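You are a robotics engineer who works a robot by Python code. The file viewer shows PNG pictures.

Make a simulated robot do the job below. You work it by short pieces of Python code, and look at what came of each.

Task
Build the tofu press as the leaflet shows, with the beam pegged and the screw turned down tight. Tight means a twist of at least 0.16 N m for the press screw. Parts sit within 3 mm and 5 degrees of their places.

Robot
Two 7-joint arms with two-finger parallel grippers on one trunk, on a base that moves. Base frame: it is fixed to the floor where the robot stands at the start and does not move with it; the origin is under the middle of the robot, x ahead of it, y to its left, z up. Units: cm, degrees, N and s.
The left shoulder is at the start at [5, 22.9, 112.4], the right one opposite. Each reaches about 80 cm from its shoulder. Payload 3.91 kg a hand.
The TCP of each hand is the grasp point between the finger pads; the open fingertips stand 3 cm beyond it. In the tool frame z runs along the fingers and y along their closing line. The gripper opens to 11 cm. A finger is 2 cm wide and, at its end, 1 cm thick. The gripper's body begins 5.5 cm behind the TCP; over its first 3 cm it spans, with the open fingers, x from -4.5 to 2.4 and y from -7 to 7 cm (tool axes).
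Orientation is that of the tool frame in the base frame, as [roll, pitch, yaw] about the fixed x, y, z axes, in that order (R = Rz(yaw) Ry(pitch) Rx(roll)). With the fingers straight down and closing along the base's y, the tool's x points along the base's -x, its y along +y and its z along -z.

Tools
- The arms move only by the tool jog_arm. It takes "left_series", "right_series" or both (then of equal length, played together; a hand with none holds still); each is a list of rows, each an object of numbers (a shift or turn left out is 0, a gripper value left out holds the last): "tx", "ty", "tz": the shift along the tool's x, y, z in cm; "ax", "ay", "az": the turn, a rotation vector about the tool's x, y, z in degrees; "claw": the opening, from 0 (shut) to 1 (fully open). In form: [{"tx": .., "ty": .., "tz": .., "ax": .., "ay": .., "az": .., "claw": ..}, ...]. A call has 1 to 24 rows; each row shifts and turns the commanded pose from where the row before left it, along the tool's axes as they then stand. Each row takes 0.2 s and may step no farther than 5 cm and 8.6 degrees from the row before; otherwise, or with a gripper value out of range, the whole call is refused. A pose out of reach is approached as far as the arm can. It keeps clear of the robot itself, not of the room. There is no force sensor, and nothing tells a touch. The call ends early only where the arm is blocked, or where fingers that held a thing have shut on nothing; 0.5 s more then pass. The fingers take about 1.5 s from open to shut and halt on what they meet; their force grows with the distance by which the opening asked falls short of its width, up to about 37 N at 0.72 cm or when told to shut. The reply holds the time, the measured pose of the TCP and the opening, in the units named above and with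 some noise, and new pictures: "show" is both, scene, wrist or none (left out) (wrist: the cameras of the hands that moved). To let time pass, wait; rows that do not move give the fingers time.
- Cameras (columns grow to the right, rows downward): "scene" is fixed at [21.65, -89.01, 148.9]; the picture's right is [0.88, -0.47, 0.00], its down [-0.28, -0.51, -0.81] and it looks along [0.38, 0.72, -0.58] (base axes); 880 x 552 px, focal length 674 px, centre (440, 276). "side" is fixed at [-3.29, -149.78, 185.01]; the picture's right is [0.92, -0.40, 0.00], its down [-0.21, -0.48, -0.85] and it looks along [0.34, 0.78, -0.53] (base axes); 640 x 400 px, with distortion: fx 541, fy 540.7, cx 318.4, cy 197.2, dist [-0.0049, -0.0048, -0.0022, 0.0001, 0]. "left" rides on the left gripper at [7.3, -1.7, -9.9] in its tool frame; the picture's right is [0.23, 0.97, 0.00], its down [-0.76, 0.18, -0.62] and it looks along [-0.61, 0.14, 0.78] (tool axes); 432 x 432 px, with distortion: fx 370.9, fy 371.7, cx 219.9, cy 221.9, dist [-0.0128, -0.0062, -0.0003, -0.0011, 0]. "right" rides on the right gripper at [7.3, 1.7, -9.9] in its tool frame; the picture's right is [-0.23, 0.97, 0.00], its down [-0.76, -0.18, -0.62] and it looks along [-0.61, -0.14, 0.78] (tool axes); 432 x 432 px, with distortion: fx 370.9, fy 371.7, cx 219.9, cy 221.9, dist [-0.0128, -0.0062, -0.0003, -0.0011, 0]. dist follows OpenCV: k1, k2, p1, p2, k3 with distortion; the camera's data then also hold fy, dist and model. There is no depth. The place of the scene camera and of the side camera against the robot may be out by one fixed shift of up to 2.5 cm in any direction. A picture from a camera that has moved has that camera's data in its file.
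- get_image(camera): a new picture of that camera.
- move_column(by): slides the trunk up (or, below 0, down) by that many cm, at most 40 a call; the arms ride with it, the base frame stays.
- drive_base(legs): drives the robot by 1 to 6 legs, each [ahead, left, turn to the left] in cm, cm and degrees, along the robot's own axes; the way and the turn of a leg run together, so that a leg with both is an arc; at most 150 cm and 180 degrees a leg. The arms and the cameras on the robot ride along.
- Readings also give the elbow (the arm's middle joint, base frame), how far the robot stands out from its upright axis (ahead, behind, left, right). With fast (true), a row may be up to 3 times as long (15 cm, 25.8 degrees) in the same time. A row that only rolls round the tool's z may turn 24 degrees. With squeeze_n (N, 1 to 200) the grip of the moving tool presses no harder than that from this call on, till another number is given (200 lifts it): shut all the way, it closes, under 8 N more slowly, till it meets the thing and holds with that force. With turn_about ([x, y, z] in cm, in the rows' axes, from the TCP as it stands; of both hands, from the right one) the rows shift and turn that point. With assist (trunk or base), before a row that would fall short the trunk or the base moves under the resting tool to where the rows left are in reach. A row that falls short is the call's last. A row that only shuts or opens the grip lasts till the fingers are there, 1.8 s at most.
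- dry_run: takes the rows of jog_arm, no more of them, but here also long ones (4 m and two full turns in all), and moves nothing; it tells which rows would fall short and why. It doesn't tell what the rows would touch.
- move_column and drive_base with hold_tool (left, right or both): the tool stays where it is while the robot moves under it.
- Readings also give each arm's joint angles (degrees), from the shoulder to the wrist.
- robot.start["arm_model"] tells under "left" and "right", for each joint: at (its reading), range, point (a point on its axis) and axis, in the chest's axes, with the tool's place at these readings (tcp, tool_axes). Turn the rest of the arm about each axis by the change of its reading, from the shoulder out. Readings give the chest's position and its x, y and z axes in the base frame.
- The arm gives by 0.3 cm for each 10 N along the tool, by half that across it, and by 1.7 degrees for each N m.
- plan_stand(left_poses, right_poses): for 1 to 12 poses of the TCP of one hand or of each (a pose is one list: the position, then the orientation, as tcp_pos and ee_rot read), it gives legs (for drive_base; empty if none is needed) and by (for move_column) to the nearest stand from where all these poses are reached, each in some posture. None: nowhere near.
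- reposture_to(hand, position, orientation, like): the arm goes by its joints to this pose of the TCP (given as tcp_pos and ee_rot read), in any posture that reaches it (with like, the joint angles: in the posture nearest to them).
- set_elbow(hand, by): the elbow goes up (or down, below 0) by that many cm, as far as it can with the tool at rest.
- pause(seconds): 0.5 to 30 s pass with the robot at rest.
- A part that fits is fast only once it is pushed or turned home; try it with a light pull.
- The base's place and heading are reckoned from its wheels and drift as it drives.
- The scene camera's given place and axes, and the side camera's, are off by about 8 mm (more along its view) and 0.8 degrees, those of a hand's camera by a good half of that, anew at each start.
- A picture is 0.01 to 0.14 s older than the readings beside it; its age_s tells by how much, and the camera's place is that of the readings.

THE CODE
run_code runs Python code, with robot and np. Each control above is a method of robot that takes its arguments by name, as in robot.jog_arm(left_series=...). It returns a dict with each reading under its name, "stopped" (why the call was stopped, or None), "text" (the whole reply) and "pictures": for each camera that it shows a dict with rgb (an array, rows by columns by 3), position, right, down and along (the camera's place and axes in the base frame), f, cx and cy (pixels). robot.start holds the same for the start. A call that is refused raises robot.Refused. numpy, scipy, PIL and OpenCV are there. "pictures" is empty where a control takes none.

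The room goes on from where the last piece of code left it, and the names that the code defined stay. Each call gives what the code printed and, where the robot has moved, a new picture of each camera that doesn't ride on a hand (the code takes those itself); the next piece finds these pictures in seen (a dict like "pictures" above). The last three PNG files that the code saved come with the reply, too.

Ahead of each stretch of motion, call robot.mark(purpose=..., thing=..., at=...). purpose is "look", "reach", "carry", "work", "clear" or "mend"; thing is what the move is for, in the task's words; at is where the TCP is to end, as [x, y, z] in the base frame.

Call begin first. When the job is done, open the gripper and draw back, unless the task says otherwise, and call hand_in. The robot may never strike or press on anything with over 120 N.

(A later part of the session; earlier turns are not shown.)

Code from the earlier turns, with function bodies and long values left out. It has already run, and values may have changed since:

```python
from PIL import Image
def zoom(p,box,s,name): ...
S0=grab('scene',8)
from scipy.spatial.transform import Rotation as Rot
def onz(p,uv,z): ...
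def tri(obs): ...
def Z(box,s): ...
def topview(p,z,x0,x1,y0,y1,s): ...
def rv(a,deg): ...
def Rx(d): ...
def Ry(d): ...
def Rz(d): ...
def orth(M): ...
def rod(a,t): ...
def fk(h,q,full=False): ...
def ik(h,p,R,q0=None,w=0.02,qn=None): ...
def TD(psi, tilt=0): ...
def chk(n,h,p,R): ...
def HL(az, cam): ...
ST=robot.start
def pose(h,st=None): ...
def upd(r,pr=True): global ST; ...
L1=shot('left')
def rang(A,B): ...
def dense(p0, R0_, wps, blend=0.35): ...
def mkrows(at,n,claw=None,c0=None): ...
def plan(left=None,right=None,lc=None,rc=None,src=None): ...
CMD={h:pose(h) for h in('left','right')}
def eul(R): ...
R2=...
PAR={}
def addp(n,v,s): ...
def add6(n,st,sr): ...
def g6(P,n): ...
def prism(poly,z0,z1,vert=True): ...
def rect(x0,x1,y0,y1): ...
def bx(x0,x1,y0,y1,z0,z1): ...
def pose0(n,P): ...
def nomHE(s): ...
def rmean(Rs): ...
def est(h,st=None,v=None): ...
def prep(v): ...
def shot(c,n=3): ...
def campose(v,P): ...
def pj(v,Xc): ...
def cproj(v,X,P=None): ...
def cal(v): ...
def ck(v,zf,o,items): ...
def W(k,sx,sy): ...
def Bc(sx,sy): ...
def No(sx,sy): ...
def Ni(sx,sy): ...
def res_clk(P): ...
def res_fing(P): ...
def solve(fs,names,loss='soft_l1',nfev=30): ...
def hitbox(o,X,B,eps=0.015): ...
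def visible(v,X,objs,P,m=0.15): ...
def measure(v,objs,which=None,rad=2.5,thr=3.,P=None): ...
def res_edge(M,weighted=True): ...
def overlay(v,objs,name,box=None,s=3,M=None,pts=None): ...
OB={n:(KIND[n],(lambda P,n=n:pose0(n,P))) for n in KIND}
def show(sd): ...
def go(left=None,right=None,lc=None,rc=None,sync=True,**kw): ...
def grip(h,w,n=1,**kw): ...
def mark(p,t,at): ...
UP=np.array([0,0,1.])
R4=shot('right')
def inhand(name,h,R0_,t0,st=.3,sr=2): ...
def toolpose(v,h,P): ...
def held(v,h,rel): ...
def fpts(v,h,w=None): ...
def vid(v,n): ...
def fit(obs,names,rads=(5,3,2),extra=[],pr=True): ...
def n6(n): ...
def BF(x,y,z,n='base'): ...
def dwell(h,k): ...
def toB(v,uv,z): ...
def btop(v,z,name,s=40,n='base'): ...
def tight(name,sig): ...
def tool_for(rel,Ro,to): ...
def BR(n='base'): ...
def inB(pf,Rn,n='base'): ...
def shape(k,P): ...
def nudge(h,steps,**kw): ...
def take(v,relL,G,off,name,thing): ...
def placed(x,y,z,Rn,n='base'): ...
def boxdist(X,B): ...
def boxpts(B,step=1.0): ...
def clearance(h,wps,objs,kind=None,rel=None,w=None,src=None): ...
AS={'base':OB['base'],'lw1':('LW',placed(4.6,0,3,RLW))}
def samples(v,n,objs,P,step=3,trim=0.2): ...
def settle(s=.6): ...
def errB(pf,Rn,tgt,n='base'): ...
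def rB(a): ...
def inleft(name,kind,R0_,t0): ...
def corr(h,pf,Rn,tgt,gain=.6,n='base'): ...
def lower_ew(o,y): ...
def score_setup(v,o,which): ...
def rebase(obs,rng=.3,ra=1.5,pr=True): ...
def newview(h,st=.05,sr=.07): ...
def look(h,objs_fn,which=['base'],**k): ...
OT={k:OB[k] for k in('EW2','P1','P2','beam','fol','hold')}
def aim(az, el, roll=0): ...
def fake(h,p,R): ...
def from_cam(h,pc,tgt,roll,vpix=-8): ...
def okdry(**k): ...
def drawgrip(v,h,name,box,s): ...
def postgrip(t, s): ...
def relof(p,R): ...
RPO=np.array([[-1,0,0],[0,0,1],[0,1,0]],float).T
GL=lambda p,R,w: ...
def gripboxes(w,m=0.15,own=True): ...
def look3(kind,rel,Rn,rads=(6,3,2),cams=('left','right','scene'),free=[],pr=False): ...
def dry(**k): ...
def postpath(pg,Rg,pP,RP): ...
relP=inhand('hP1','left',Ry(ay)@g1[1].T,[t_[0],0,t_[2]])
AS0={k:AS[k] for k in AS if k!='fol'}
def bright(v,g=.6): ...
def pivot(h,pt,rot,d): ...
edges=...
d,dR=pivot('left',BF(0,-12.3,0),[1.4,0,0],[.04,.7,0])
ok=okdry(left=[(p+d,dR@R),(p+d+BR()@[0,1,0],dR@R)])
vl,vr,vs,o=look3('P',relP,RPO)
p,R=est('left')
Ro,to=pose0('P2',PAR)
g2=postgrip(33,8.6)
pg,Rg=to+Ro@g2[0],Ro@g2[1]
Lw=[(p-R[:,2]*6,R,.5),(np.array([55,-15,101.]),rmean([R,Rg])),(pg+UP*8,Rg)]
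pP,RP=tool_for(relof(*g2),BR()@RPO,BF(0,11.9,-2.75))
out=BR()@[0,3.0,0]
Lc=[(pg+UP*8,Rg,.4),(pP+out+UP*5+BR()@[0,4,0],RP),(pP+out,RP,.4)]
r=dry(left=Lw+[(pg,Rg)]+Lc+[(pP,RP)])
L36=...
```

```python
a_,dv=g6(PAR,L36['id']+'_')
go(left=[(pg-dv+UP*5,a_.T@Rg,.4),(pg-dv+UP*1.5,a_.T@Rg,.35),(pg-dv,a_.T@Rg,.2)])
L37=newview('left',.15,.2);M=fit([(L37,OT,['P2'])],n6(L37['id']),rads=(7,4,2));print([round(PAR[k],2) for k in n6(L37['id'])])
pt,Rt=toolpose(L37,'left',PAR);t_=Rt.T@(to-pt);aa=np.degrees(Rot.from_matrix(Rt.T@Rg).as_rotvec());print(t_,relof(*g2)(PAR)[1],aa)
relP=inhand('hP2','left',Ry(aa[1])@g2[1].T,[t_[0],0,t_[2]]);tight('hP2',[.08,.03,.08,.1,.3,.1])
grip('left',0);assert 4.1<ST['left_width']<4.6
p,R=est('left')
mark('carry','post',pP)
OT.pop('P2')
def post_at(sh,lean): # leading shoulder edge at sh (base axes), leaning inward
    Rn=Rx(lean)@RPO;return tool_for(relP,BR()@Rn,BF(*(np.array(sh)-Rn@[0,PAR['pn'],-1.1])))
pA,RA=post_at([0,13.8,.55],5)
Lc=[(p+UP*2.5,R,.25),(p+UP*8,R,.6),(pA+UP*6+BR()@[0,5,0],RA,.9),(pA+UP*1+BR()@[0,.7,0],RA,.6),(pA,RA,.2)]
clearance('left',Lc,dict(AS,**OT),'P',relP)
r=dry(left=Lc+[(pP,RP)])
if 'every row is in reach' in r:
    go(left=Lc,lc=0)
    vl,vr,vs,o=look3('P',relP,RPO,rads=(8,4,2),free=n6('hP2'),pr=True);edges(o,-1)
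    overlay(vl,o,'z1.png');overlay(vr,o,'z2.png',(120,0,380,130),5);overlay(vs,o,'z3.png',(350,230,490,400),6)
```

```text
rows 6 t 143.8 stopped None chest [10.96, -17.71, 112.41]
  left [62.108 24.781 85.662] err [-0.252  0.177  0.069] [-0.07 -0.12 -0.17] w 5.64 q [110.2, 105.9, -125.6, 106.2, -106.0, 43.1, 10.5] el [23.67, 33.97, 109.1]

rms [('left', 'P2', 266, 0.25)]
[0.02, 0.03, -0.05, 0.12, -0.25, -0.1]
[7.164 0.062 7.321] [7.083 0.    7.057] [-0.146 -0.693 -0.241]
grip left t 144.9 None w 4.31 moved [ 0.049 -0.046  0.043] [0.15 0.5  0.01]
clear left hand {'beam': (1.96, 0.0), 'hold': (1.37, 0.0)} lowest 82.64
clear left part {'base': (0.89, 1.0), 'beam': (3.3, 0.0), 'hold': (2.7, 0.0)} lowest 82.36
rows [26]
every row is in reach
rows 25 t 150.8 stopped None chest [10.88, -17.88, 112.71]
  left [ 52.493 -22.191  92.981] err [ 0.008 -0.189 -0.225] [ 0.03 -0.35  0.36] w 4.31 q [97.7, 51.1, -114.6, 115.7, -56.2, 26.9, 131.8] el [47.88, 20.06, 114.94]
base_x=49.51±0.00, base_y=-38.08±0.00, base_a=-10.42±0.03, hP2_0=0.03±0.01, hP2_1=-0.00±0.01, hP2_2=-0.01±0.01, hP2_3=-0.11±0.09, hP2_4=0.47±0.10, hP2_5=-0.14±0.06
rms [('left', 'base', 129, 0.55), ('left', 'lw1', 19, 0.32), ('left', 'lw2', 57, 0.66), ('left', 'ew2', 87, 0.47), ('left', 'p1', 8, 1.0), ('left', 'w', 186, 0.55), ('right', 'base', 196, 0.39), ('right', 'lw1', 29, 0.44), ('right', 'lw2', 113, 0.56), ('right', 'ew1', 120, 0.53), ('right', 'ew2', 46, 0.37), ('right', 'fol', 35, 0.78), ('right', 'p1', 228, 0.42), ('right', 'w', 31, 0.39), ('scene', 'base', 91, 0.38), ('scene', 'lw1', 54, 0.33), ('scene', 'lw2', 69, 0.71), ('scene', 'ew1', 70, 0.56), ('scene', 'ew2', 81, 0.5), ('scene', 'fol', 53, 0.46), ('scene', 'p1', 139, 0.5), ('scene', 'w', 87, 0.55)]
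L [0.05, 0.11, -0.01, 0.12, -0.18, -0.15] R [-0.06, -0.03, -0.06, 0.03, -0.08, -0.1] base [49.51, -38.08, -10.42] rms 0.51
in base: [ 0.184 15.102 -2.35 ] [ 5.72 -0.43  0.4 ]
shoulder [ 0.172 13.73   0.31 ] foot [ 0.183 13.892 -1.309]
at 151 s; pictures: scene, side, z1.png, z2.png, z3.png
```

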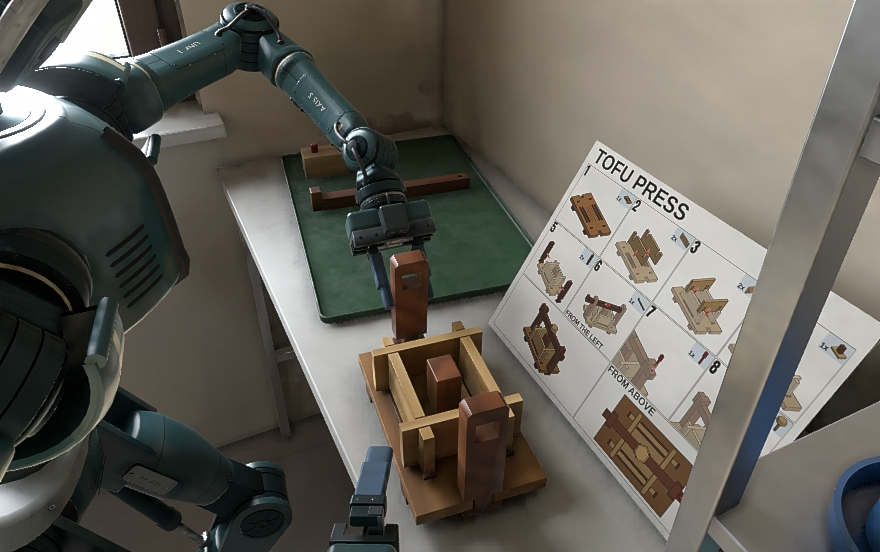

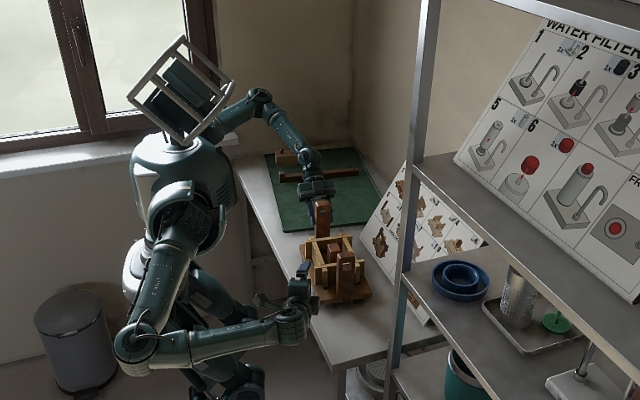

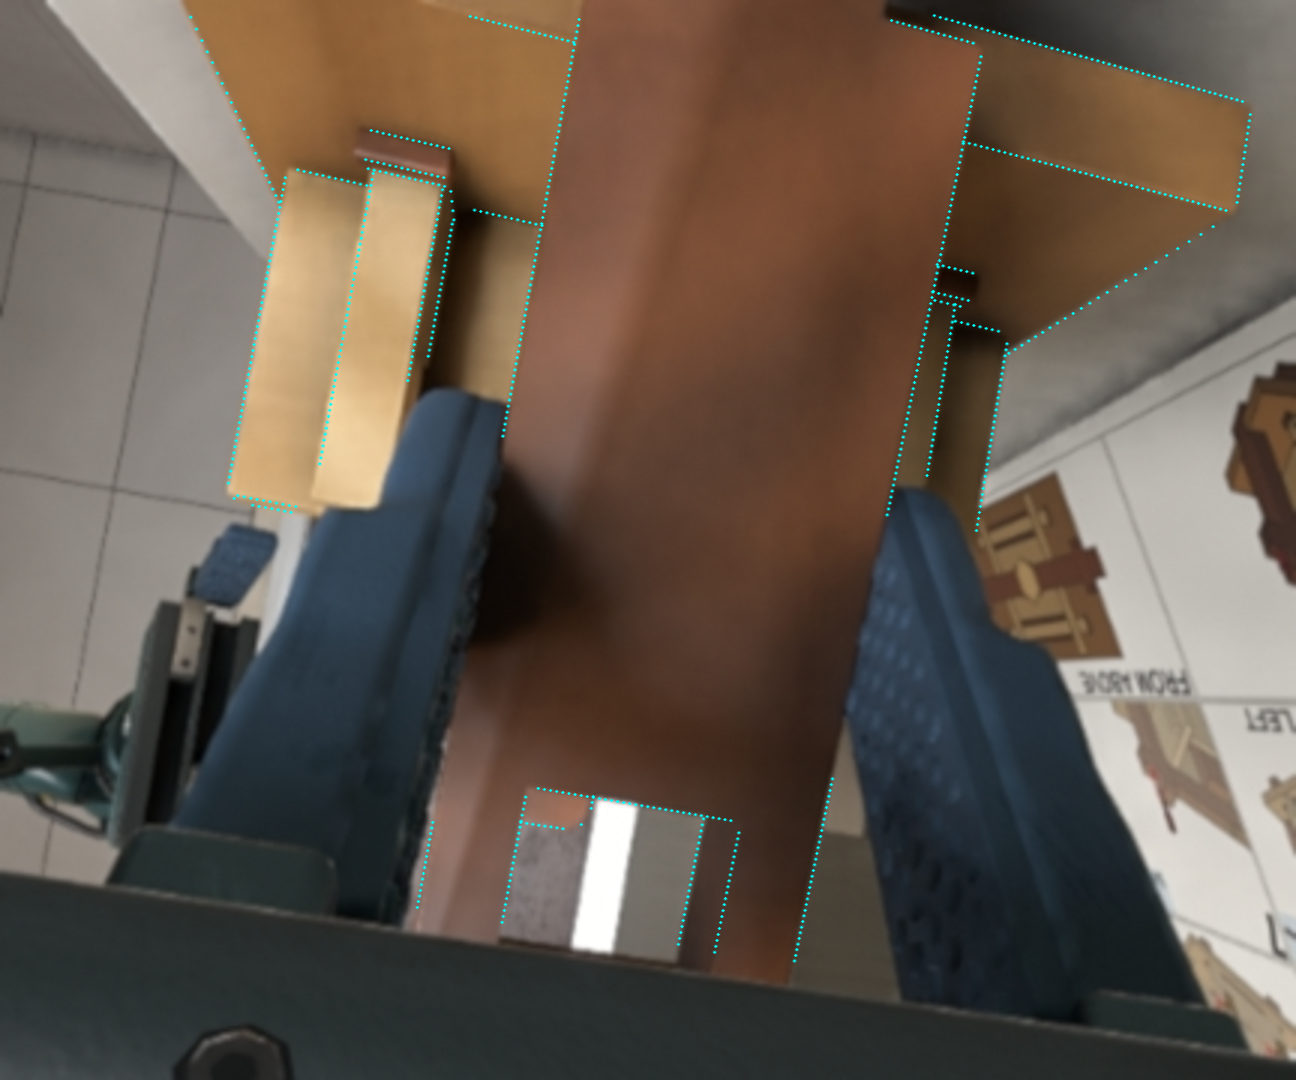

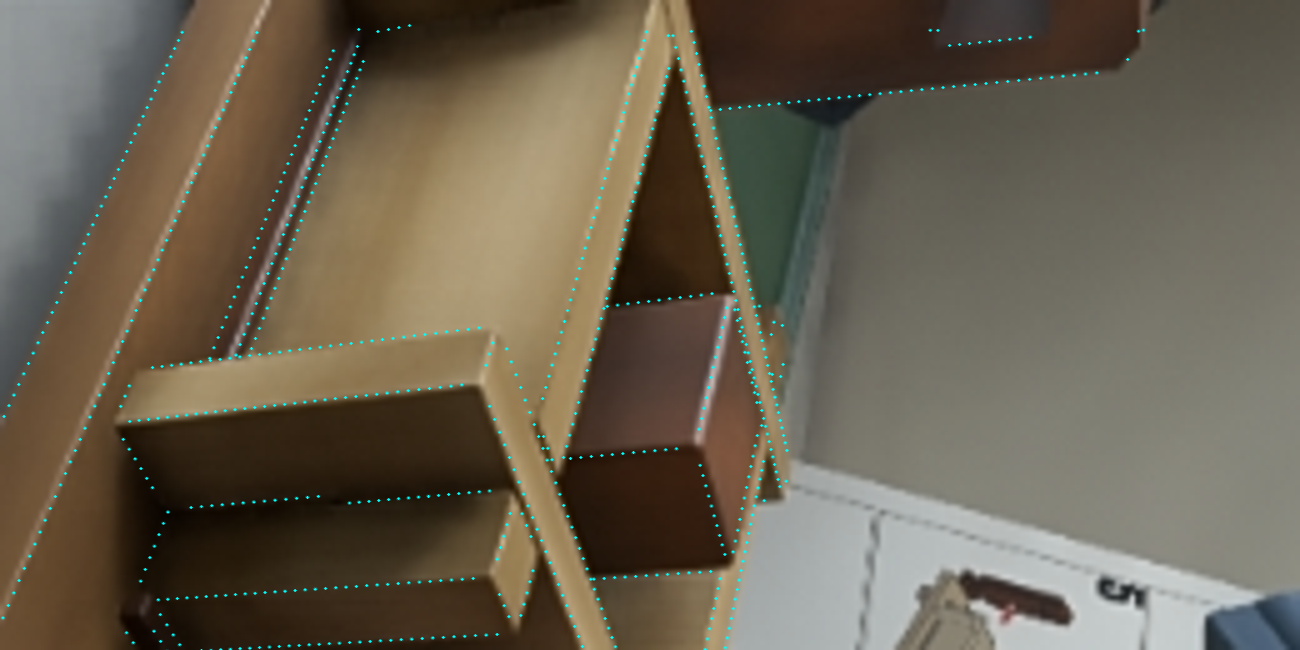

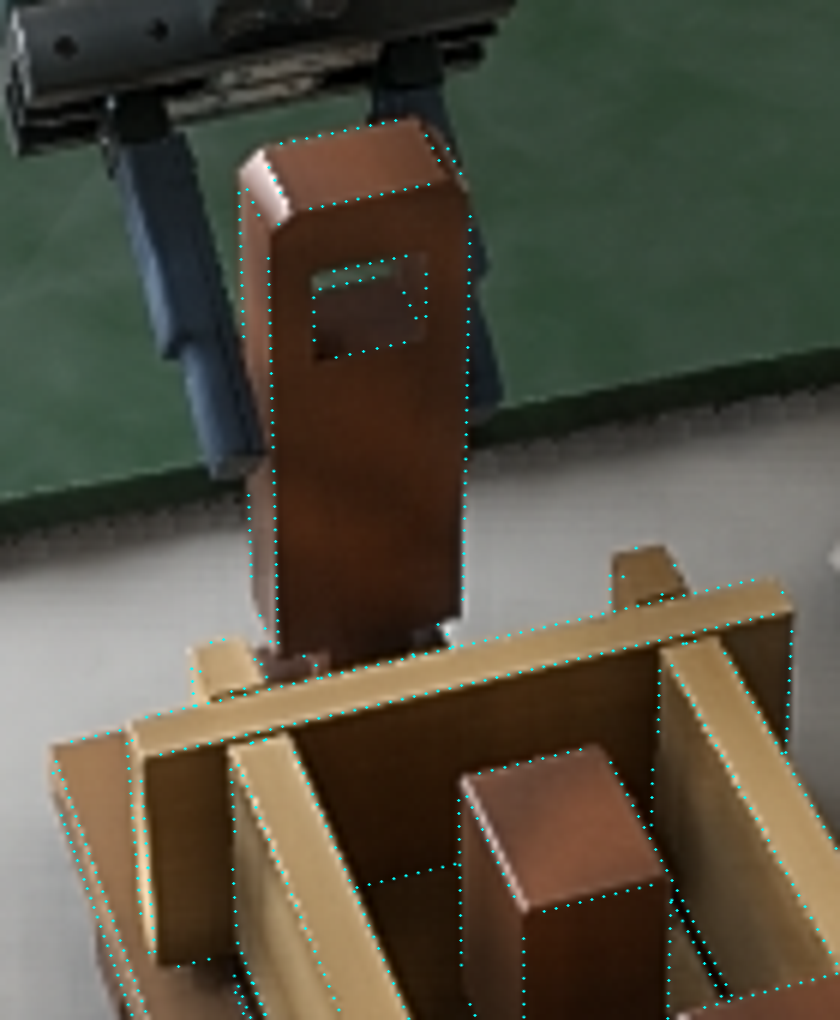

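```python
def edges(o,s=1):
    R,t=o['w'][1](PAR);Rb,tb=pose0('base',PAR);a,b=Rb.T@(R@[0,PAR['pn'],1.1*s]+t-tb),Rb.T@(R@[0,PAR['pf'],1.1*s]+t-tb);print('shoulder',a,'foot',b);return a,b
mark('work','post',pP)
d,dR=pivot('left',BF(0,13.8,-.5),[0,.3,-.3],[-.17,-.6,-.04])
nudge('left',[(d,.06,dR),(BR()@[0,-.38,0],.04)])
vl,vr,vs,o=look3('P',relP,RPO);sh,ft=edges(o,-1)
if sh[1]<12.93 and abs(sh[0])<.16 and sh[2]>0:
    nudge('left',[(BR()@[-sh[0]*.6,-.03,-sh[2]-.16],.03)])
    vl,vr,vs,o=look3('P',relP,RPO);sh,ft=edges(o,-1)
overlay(vl,o,'z1.png')
```

```text
rows 5 t 152.2 stopped None chest [10.89, -17.86, 112.7]
  left [ 52.136 -23.03   92.967] err [-0.059 -0.085 -0.199] [ 0.14 -0.51  0.22] w 4.31 q [97.9, 49.4, -114.8, 115.4, -56.5, 26.3, 132.9] el [48.17, 19.25, 114.89]
L [0.14, 0.12, -0.02, 0.03, -0.21, -0.28] R [-0.06, -0.02, -0.04, -0.02, -0.07, -0.13] base [49.51, -38.08, -10.43] rms 0.53
in base: [ 0.024 14.264 -2.369] [ 5.72 -0.33 -0.2 ]
shoulder [ 0.004 12.892  0.292] foot [ 0.014 13.054 -1.327]
rows 4 t 153.2 stopped None chest [10.85, -17.88, 112.71]
  left [ 52.166 -23.113  92.643] err [-0.021 -0.139 -0.071] [-0.41 -0.15  0.03] w 4.31 q [96.6, 49.4, -114.1, 114.9, -55.8, 26.3, 131.6] el [48.03, 19.05, 114.53]
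L [0.09, 0.14, 0.02, 0.03, -0.19, -0.26] R [-0.08, -0.05, -0.04, -0.01, -0.03, -0.04] base [49.5, -38.11, -10.43] rms 0.49
in base: [-0.038 14.082 -2.657] [ 5.13 -0.08 -0.34]
shoulder [-0.049 12.737  0.018] foot [-0.046 12.883 -1.603]
at 153 s; pictures: scene, side, z1.png
```

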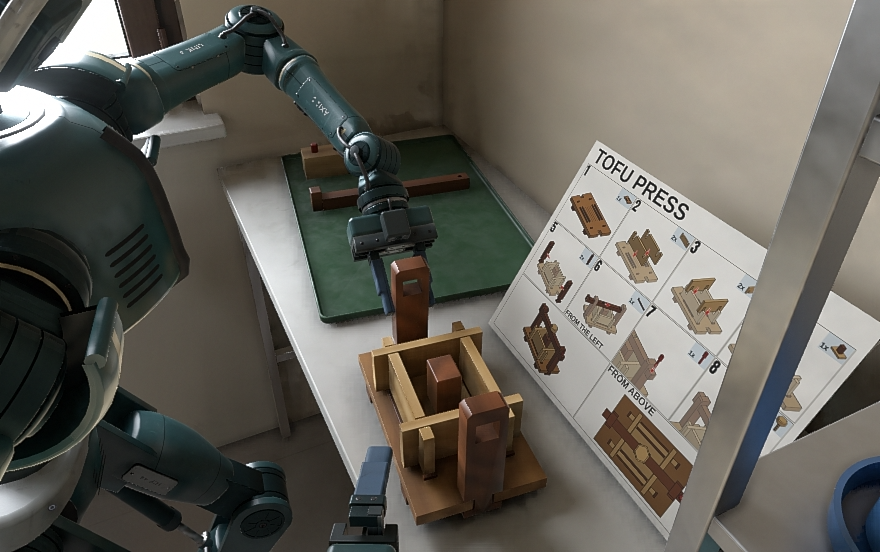

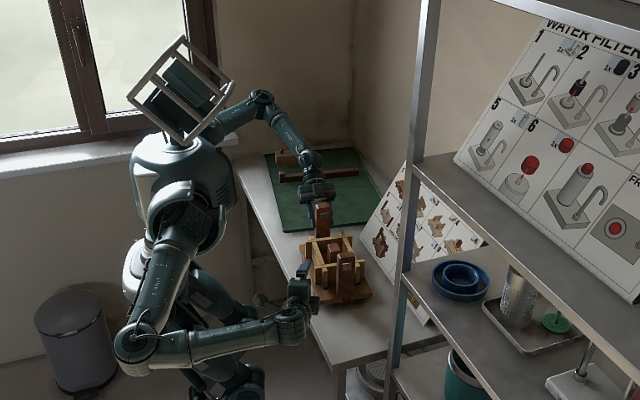

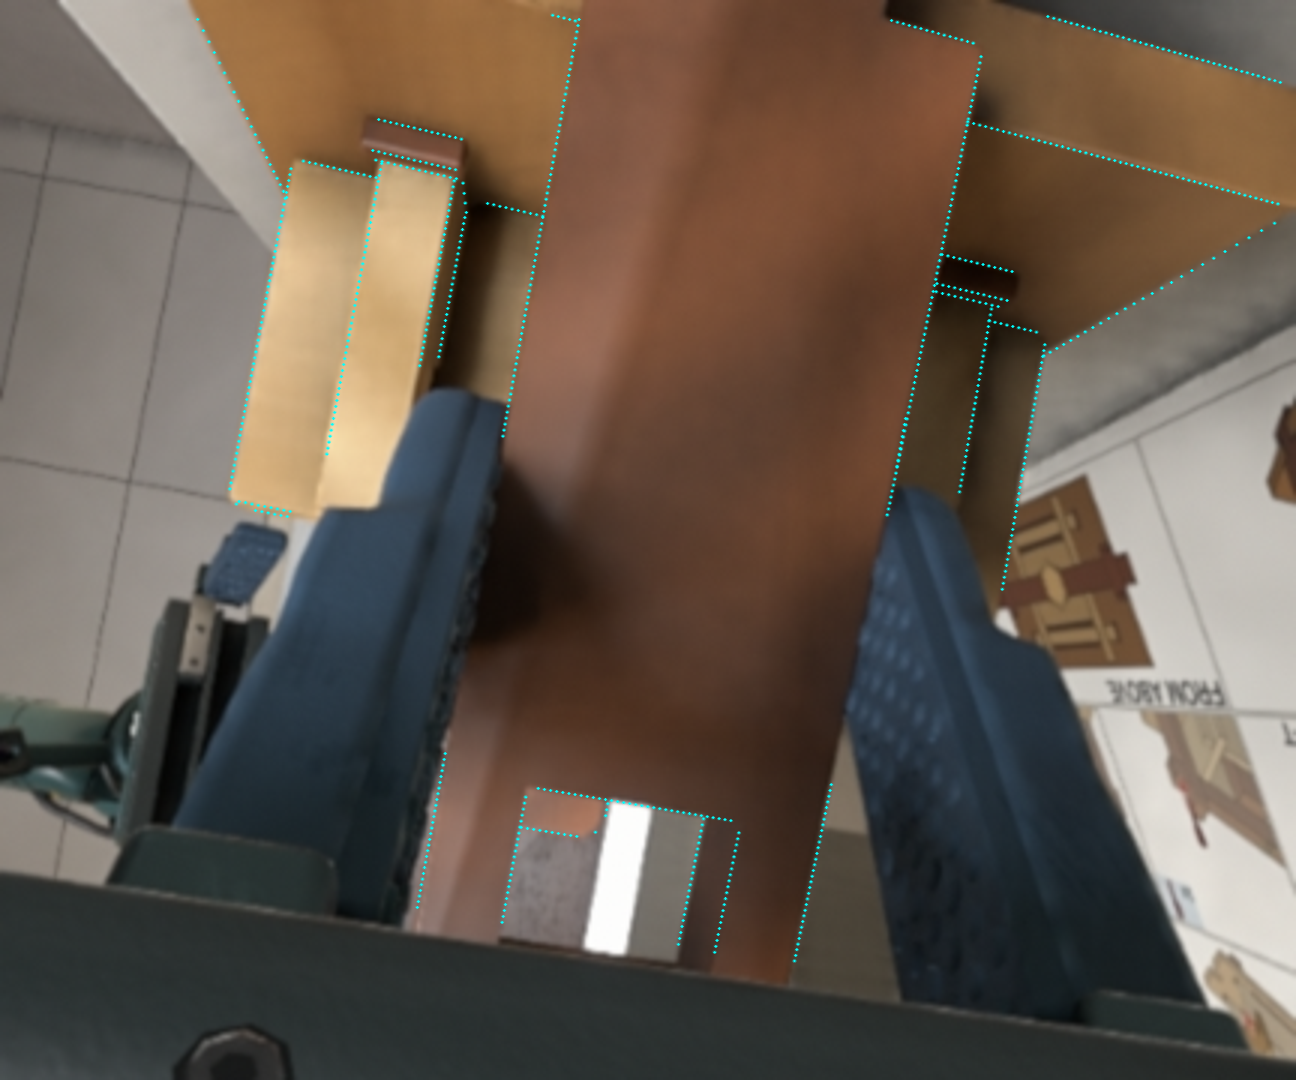

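```python
d1,dR1=pivot('left',BF(0,12.74,0),[-3.9,0,.2],[.03,-.3,.06])
d2,dR2=pivot('left',BF(0,12.74,0),[-1.2,0,0],[0,-.7,0])
nudge('left',[(d1,.1,dR1),(d2,.07,dR2),(BR()@[0,-.95,0],.07)])
vl,vr,vs,o=look3('P',relP,RPO);sh,ft=edges(o,-1)
overlay(vl,o,'z1.png')
```

```text
rows 11 t 155.8 stopped None chest [10.87, -17.87, 112.71]
  left [ 52.018 -24.372  92.445] err [ 0.045 -0.124 -0.089] [-0.09 -0.18  0.22] w 4.31 q [91.1, 49.3, -110.3, 114.0, -52.6, 23.4, 126.5] el [48.4, 19.06, 112.73]
L [0.06, 0.07, -0.0, 0.25, -0.21, -0.11] R [-0.09, -0.02, -0.03, -0.01, -0.03, -0.08] base [49.52, -38.12, -10.59] rms 0.51
in base: [-0.046 11.996 -2.731] [0.54 0.01 0.34]
shoulder [-0.039 10.87   0.042] foot [-0.04  10.885 -1.584]
at 156 s; pictures: scene, side, z1.png
```

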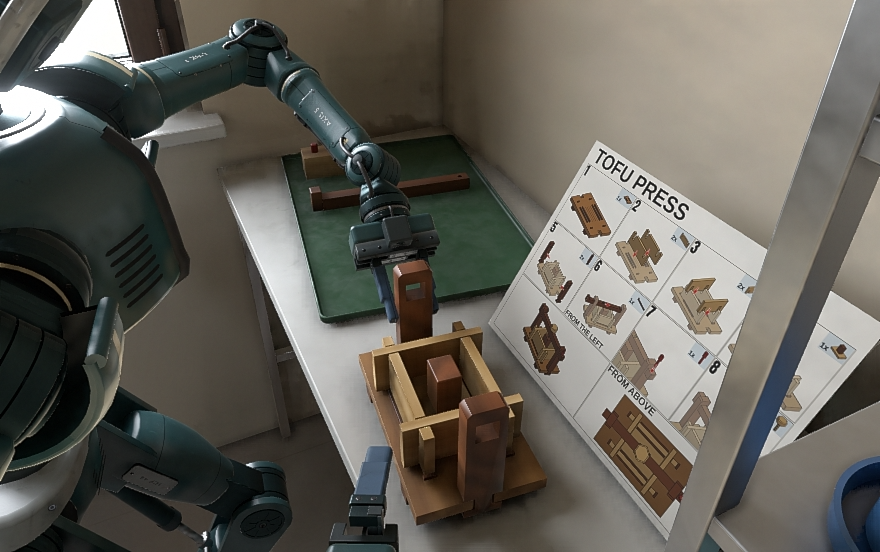

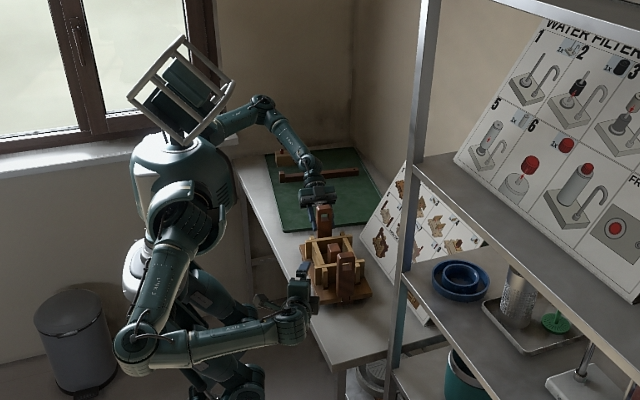

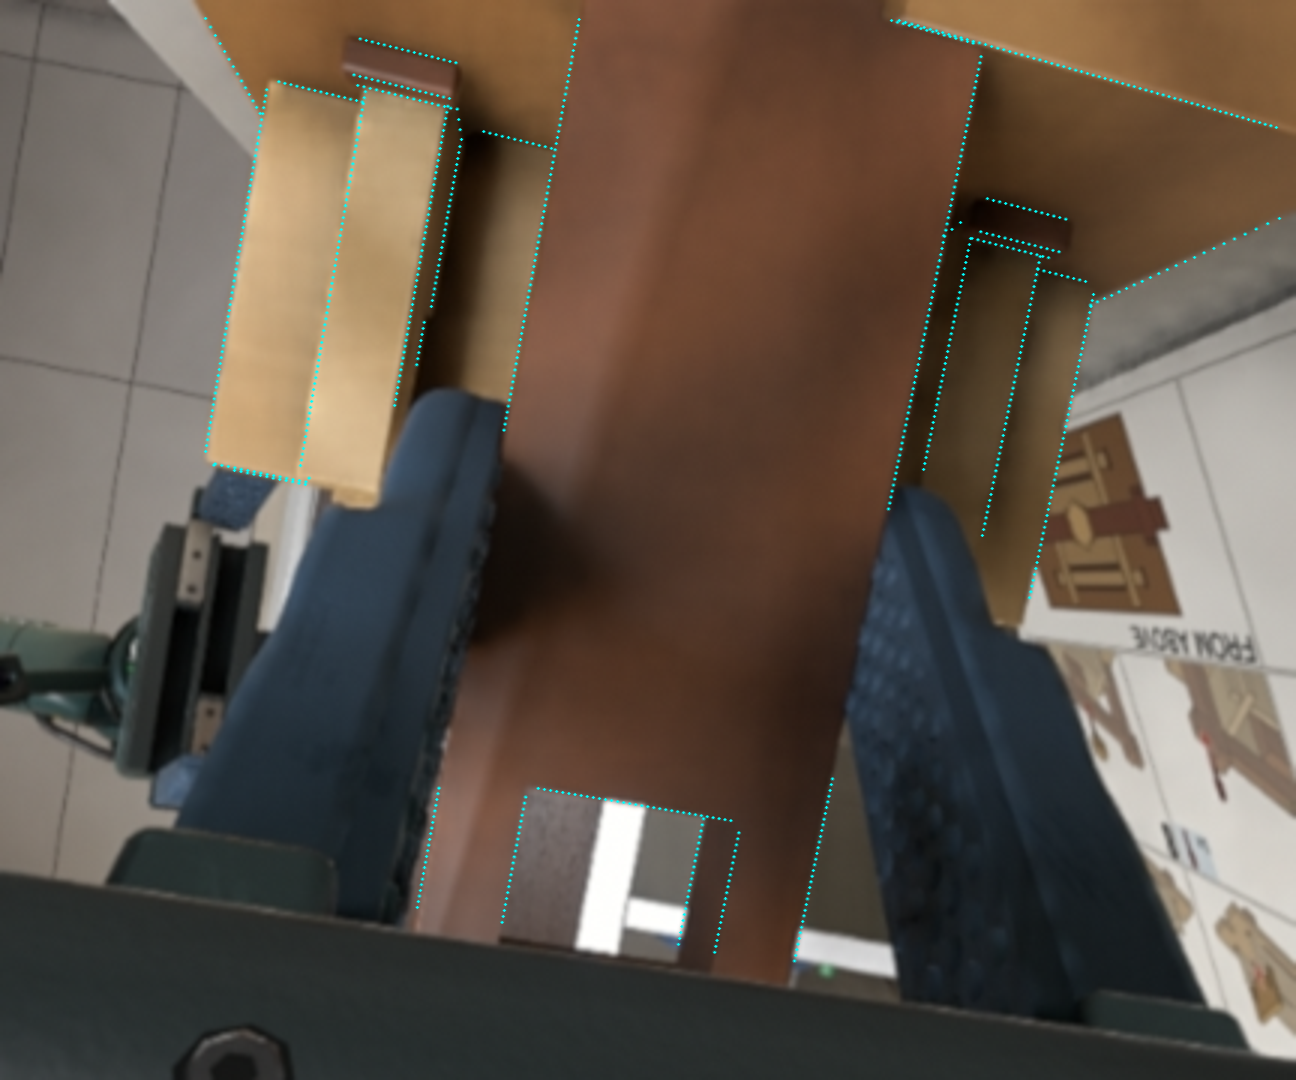

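```python
d,dR=pivot('left',BF(0,10.9,0),[-.35,0,-.15],[0,-.16,0])
nudge('left',[(d,.03,dR)])
vl,vr,vs,o=look3('P',relP,RPO);sh,ft=edges(o,-1)
AS['p2']=('P',placed(0,11.9,-2.78,RPO))
ims=[]
for v in(L1,R2,R4,S0):
    Rb_,tb_=pose0('beam',PAR);c=cproj(v,tb_+Rb_@[15,0,1.2]);b=tuple(int(x) for x in(c[0]-20,c[1]-20,c[0]+20,c[1]+20))
    overlay(bright(v),{'beam':OB['beam']},'t.png',b,9);a=np.array(Image.open('t.png'));zoom(bright(v),b,9,'t.png');ims.append(np.r_[a,np.array(Image.open('t.png'))])
Image.fromarray(np.concatenate(ims,1)).save('z1.png')
import os;os.remove('t.png')
```

```text
rows 2 t 156.4 stopped None chest [10.87, -17.86, 112.71]
  left [ 52.002 -24.393  92.443] err [ 0.042 -0.031 -0.072] [ 0.35 -0.17  0.34] w 4.31 q [91.2, 49.2, -110.4, 114.0, -52.6, 23.4, 126.7] el [48.4, 19.06, 112.73]
L [0.07, 0.07, 0.01, 0.35, -0.25, -0.11] R [-0.09, -0.02, -0.04, -0.02, -0.02, -0.08] base [49.52, -38.12, -10.6] rms 0.51
in base: [-0.05  12.014 -2.724] [0.73 0.05 0.31]
shoulder [-0.041 10.879  0.046] foot [-0.043 10.899 -1.58 ]
at 156 s; pictures: scene, side, z1.png
```

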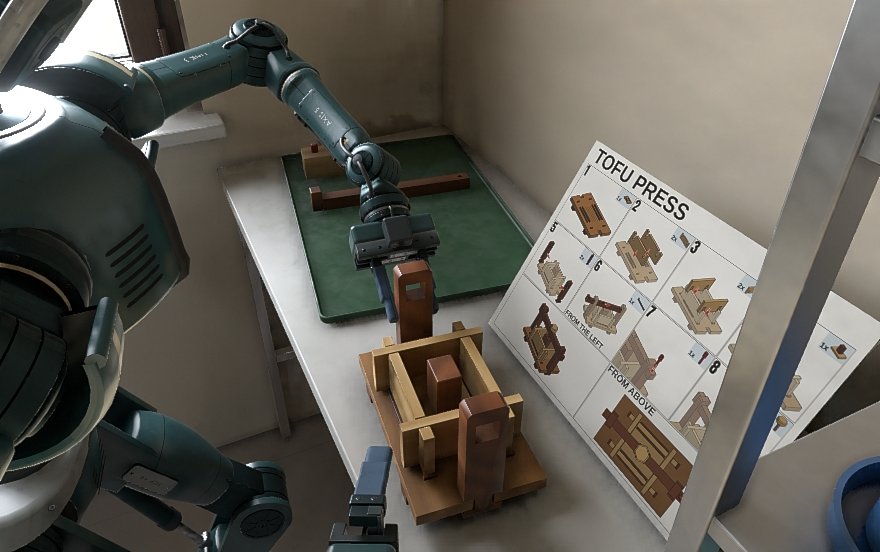

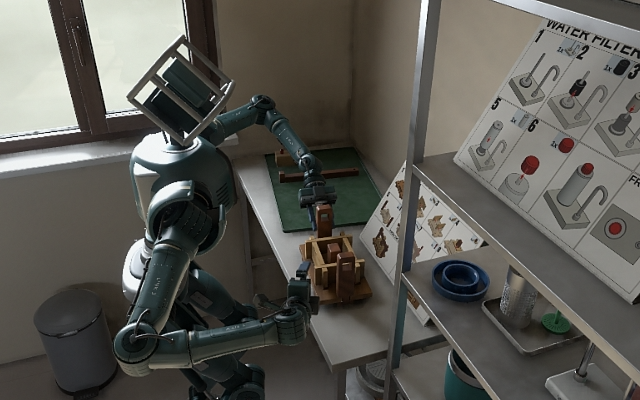

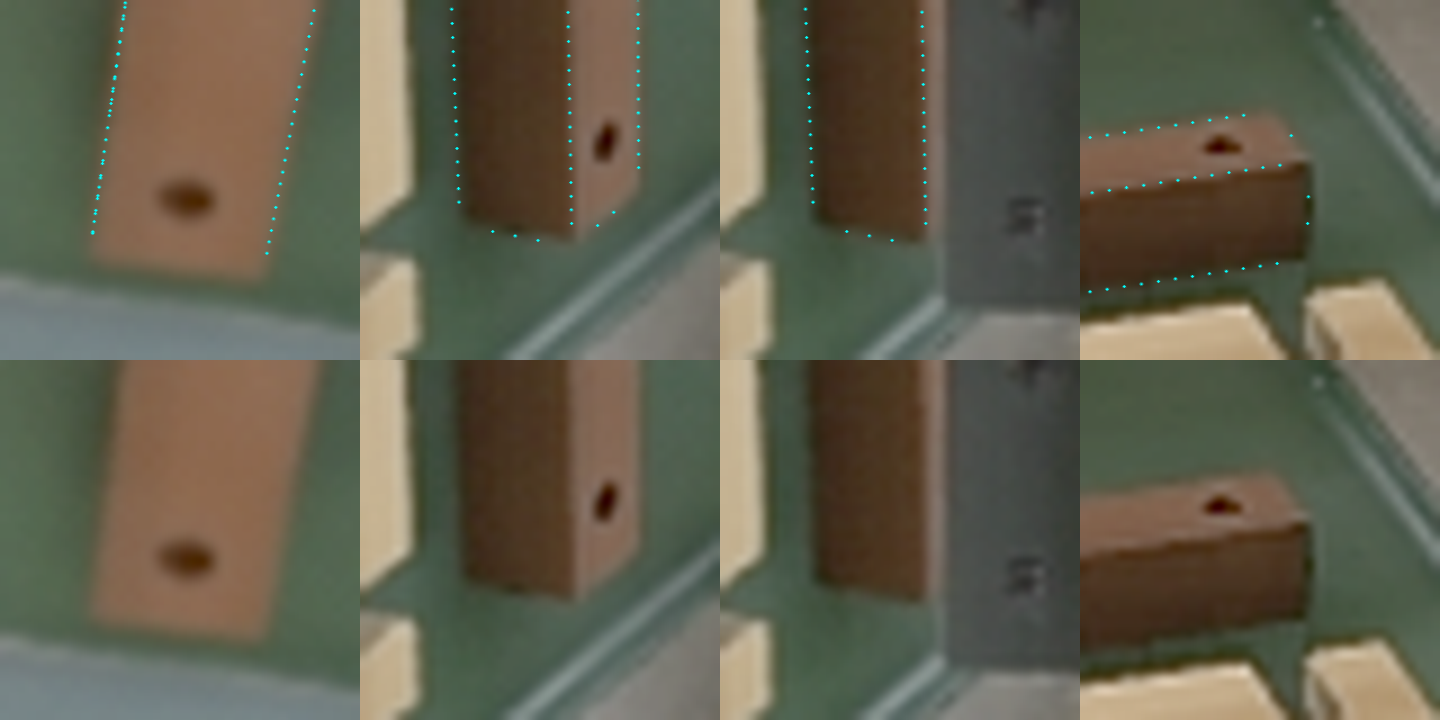

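```python
nudge('left',[(BR()@[0,-.16,0],.02)])
vl,vr,vs,o=look3('P',relP,RPO);sh,ft=edges(o,-1)
Ro,to=pose0('beam',PAR)
def beamgrip(t,xc,cam): # cam +1: camera on the tip's side; t: fingers lean toward the tip
    c,n=np.cos(np.radians(t)),np.sin(np.radians(t));z=np.array([n,0,-c]);x=cam*np.array([c,0,n]);R=np.c_[x,np.cross(z,x),z]
    tip=np.array([xc,0,.15+abs(n)]);return tip-3*z,R
RBM=Rz(-90);ZBM=-2.78+(PAR['ph1']+PAR['ph2'])/2-1.2;print(ZBM)
p,R=est('left')
for t_,cam in((0,1),(20,1),(35,1),(0,-1),(20,-1),(35,-1)):
    gb=beamgrip(t_,-14.3,cam);pg,Rg=to+Ro@gb[0],Ro@gb[1];rel=relof(*gb)
    pe,Re=tool_for(rel,BR()@RBM,BF(0,0,ZBM));ps=pe+BR()@[0,29.5,0]
    print(t_,cam,pg,ps,pe);chk('pick','left',pg,Rg);chk('start','left',ps,Re);chk('end','left',pe,Re)
    print(okdry(left=[(p-R[:,2]*6,R),(pg+UP*8,Rg),(pg,Rg),(pg+UP*10,Rg),(ps,Re),(pe,Re)]))
```

```text
rows 3 t 157.1 stopped None chest [10.87, -17.86, 112.71]
  left [ 51.956 -24.509  92.445] err [ 0.025  0.011 -0.07 ] [ 0.52 -0.19  0.22] w 4.31 q [91.5, 48.9, -110.6, 113.9, -52.7, 23.5, 127.0] el [48.41, 18.77, 112.88]
L [0.09, 0.11, -0.01, 0.18, -0.14, -0.28] R [-0.07, -0.03, -0.02, -0.04, -0.04, -0.03] base [49.5, -38.21, -10.56] rms 0.50
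in base: [-0.022 12.    -2.731] [ 0.74  0.12 -0.02]
shoulder [-0.017 10.864  0.038] foot [-0.02  10.885 -1.588]
9.044882170982744
0 1 [54.73  19.358 85.539] [57.526  4.849 97.36 ] [ 52.121 -24.152  97.36 ]
pick       l [ 39.  95. -57. 112. -93.  72.  21.] err 0.00 elbow [ 30.  33. 114.]
start      l [ 58.  68. -45. 115. -94. 109. -44.] err 0.00 elbow [ 40.  28. 107.]
end        l [  75.   19.  -66.  103. -100.  111.   -7.] err 0.00 elbow [ 52.   4. 106.]
(True, 'every row is in reach')
20 1 [53.727 19.575 85.7  ] [57.713  5.857 97.521] [ 52.309 -23.143  97.521]
pick       l [  40.  109.  -69.  123. -104.   40.   28.] err 0.00 elbow [ 25.  33. 119.]
start      l [ 55.  79. -45. 110. -76.  91. -56.] err 0.00 elbow [ 36.  31. 109.]
end        l [ 68.  31. -58. 112. -97.  96. -12.] err 0.00 elbow [ 50.  10. 103.]
(True, 'every row is in reach')
35 1 [53.048 19.721 85.57 ] [57.841  6.54  97.391] [ 52.436 -22.461  97.391]
pick       l [  37.  114.  -79.  128. -139.   19.   57.] err 0.00 elbow [ 23.  33. 121.]
start      l [ 51.  85. -48. 104. -60.  81. -69.] err 0.00 elbow [ 34.  32. 111.]
end        l [ 59.  38. -51. 115. -94.  83. -18.] err 0.00 elbow [ 48.  15. 100.]
(True, 'every row is in reach')
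0 -1 [54.73  19.358 85.539] [57.526  4.849 97.36 ] [ 52.121 -24.152  97.36 ]
pick       l [  39.   95.  -57.  112.  -93.   72. -159.] err 0.00 elbow [ 30.  33. 114.]
start      l [ 58.  68. -45. 115. -94. 109. 136.] err 0.00 elbow [ 40.  28. 107.]
end        l [ 111.   22. -107.  103.  -73.   77.  171.] err 0.00 elbow [ 51.   5. 122.]
(False, 'left hand would fall short: row 4, 5, 6, 7, 8, 9, 10, 11, 12 (row 4: joint 3, 7 at its end (1 is at the shoulder); short by 1.7 cm and 5.0 degrees; another posture of the arm reaches the last pose; with assist the robot looks for a place from which the rows are in reach)')
20 -1 [53.727 19.575 85.7  ] [57.713  5.857 97.521] [ 52.309 -23.143  97.521]
pick       l [  39.  109.  -69.  123. -104.   40. -152.] err 0.00 elbow [ 25.  33. 119.]
start      l [ 55.  79. -45. 110. -76.  91. 124.] err 0.00 elbow [ 36.  31. 109.]
end        l [ 67.  31. -57. 112. -97.  96. 168.] err 0.00 elbow [ 50.  10. 103.]
(True, 'every row is in reach')
35 -1 [53.048 19.721 85.57 ] [57.841  6.54  97.391] [ 52.436 -22.461  97.391]
pick       l [  36.  115.  -78.  128. -140.   19. -121.] err 0.00 elbow [ 23.  33. 122.]
start      l [ 51.  85. -48. 104. -60.  81. 111.] err 0.00 elbow [ 34.  32. 111.]
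end        l [ 59.  38. -51. 115. -94.  83. 162.] err 0.00 elbow [ 48.  15. 100.]
(True, 'every row is in reach')
at 157 s; pictures: scene, side
```

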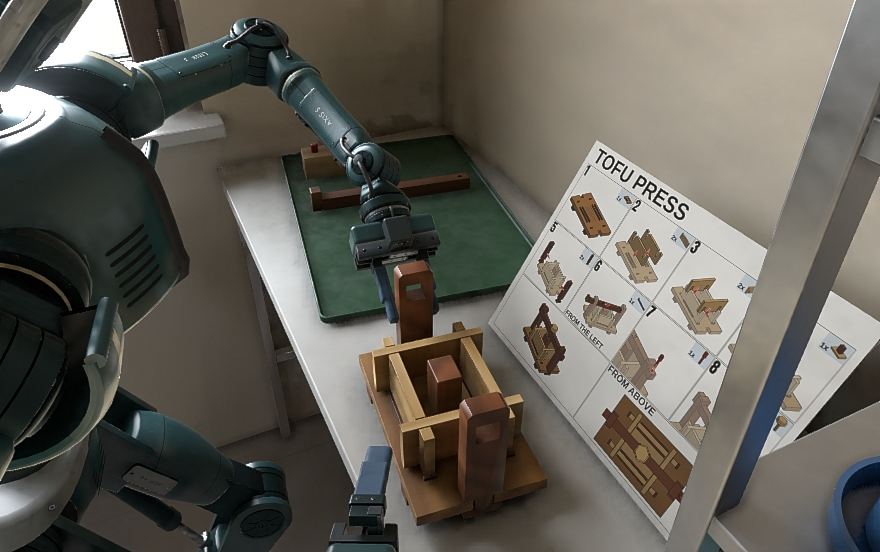

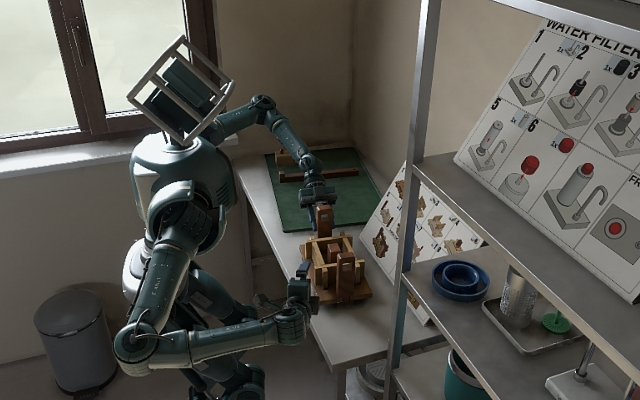

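```python
gb=beamgrip(0,-14.25,1);pg,Rg=to+Ro@gb[0],Ro@gb[1]
Lw=[(p-R[:,2]*6,R,.5),(pg+UP*7,Rg)]
clearance('left',Lw,dict(AS,**OT),w=6.4)
mark('clear','post',Lw[0][0]);grip('left',6.4)
mark('reach','beam',pg)
go(left=Lw,lc=(4.6,.5))
L38=newview('left',.2,.3);M=fit([(L38,OT,None)],n6(L38['id']),rads=(7,4,2));print([round(PAR[k],2) for k in n6(L38['id'])]);overlay(bright(L38,.8),OT,'z1.png',s=2.5)
R38=newview('right',.15,.3);S38=newview('scene');M=rebase([(R38,AS,list(AS)),(S38,AS,list(AS))]);overlay(S38,AS,'z2.png',(340,240,570,540),4)
```

```text
clear left hand {'lw1': (2.41, 0.0), 'lw2': (2.4, 0.0), 'p2': (0.9, 0.0), 'beam': (3.05, 0.93)} lowest 89.46
grip left t 157.9 None w 6.45 moved [ 0.01  -0.254  0.017] [-0.46  0.22  0.02]
rows 16 t 161.6 stopped None chest [10.95, -17.83, 112.32]
  left [54.811 19.46  92.447] err [ 0.033  0.113 -0.092] [ 0.1  -0.5  -0.08] w 4.59 q [101.9, 97.0, -102.6, 113.4, -92.0, 89.4, 19.3] el [27.86, 33.14, 111.68]

rms [('left', 'beam', 85, 0.54)]
[-0.17, -0.17, -0.4, 1.62, 0.49, 0.24]
base_x=49.50±0.00, base_y=-38.26±0.00, base_a=-10.49±0.02
rms [('right', 'base', 199, 0.43), ('right', 'lw1', 29, 0.28), ('right', 'lw2', 114, 0.54), ('right', 'ew1', 121, 0.48), ('right', 'ew2', 50, 0.49), ('right', 'fol', 36, 0.73), ('right', 'p1', 229, 0.37), ('right', 'p2', 44, 0.41), ('scene', 'base', 90, 0.22), ('scene', 'lw1', 56, 0.34), ('scene', 'lw2', 70, 0.53), ('scene', 'ew1', 70, 0.49), ('scene', 'ew2', 81, 0.55), ('scene', 'fol', 53, 0.44), ('scene', 'p1', 140, 0.32), ('scene', 'p2', 100, 0.36)]
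at 162 s; pictures: scene, side, z1.png, z2.png
```

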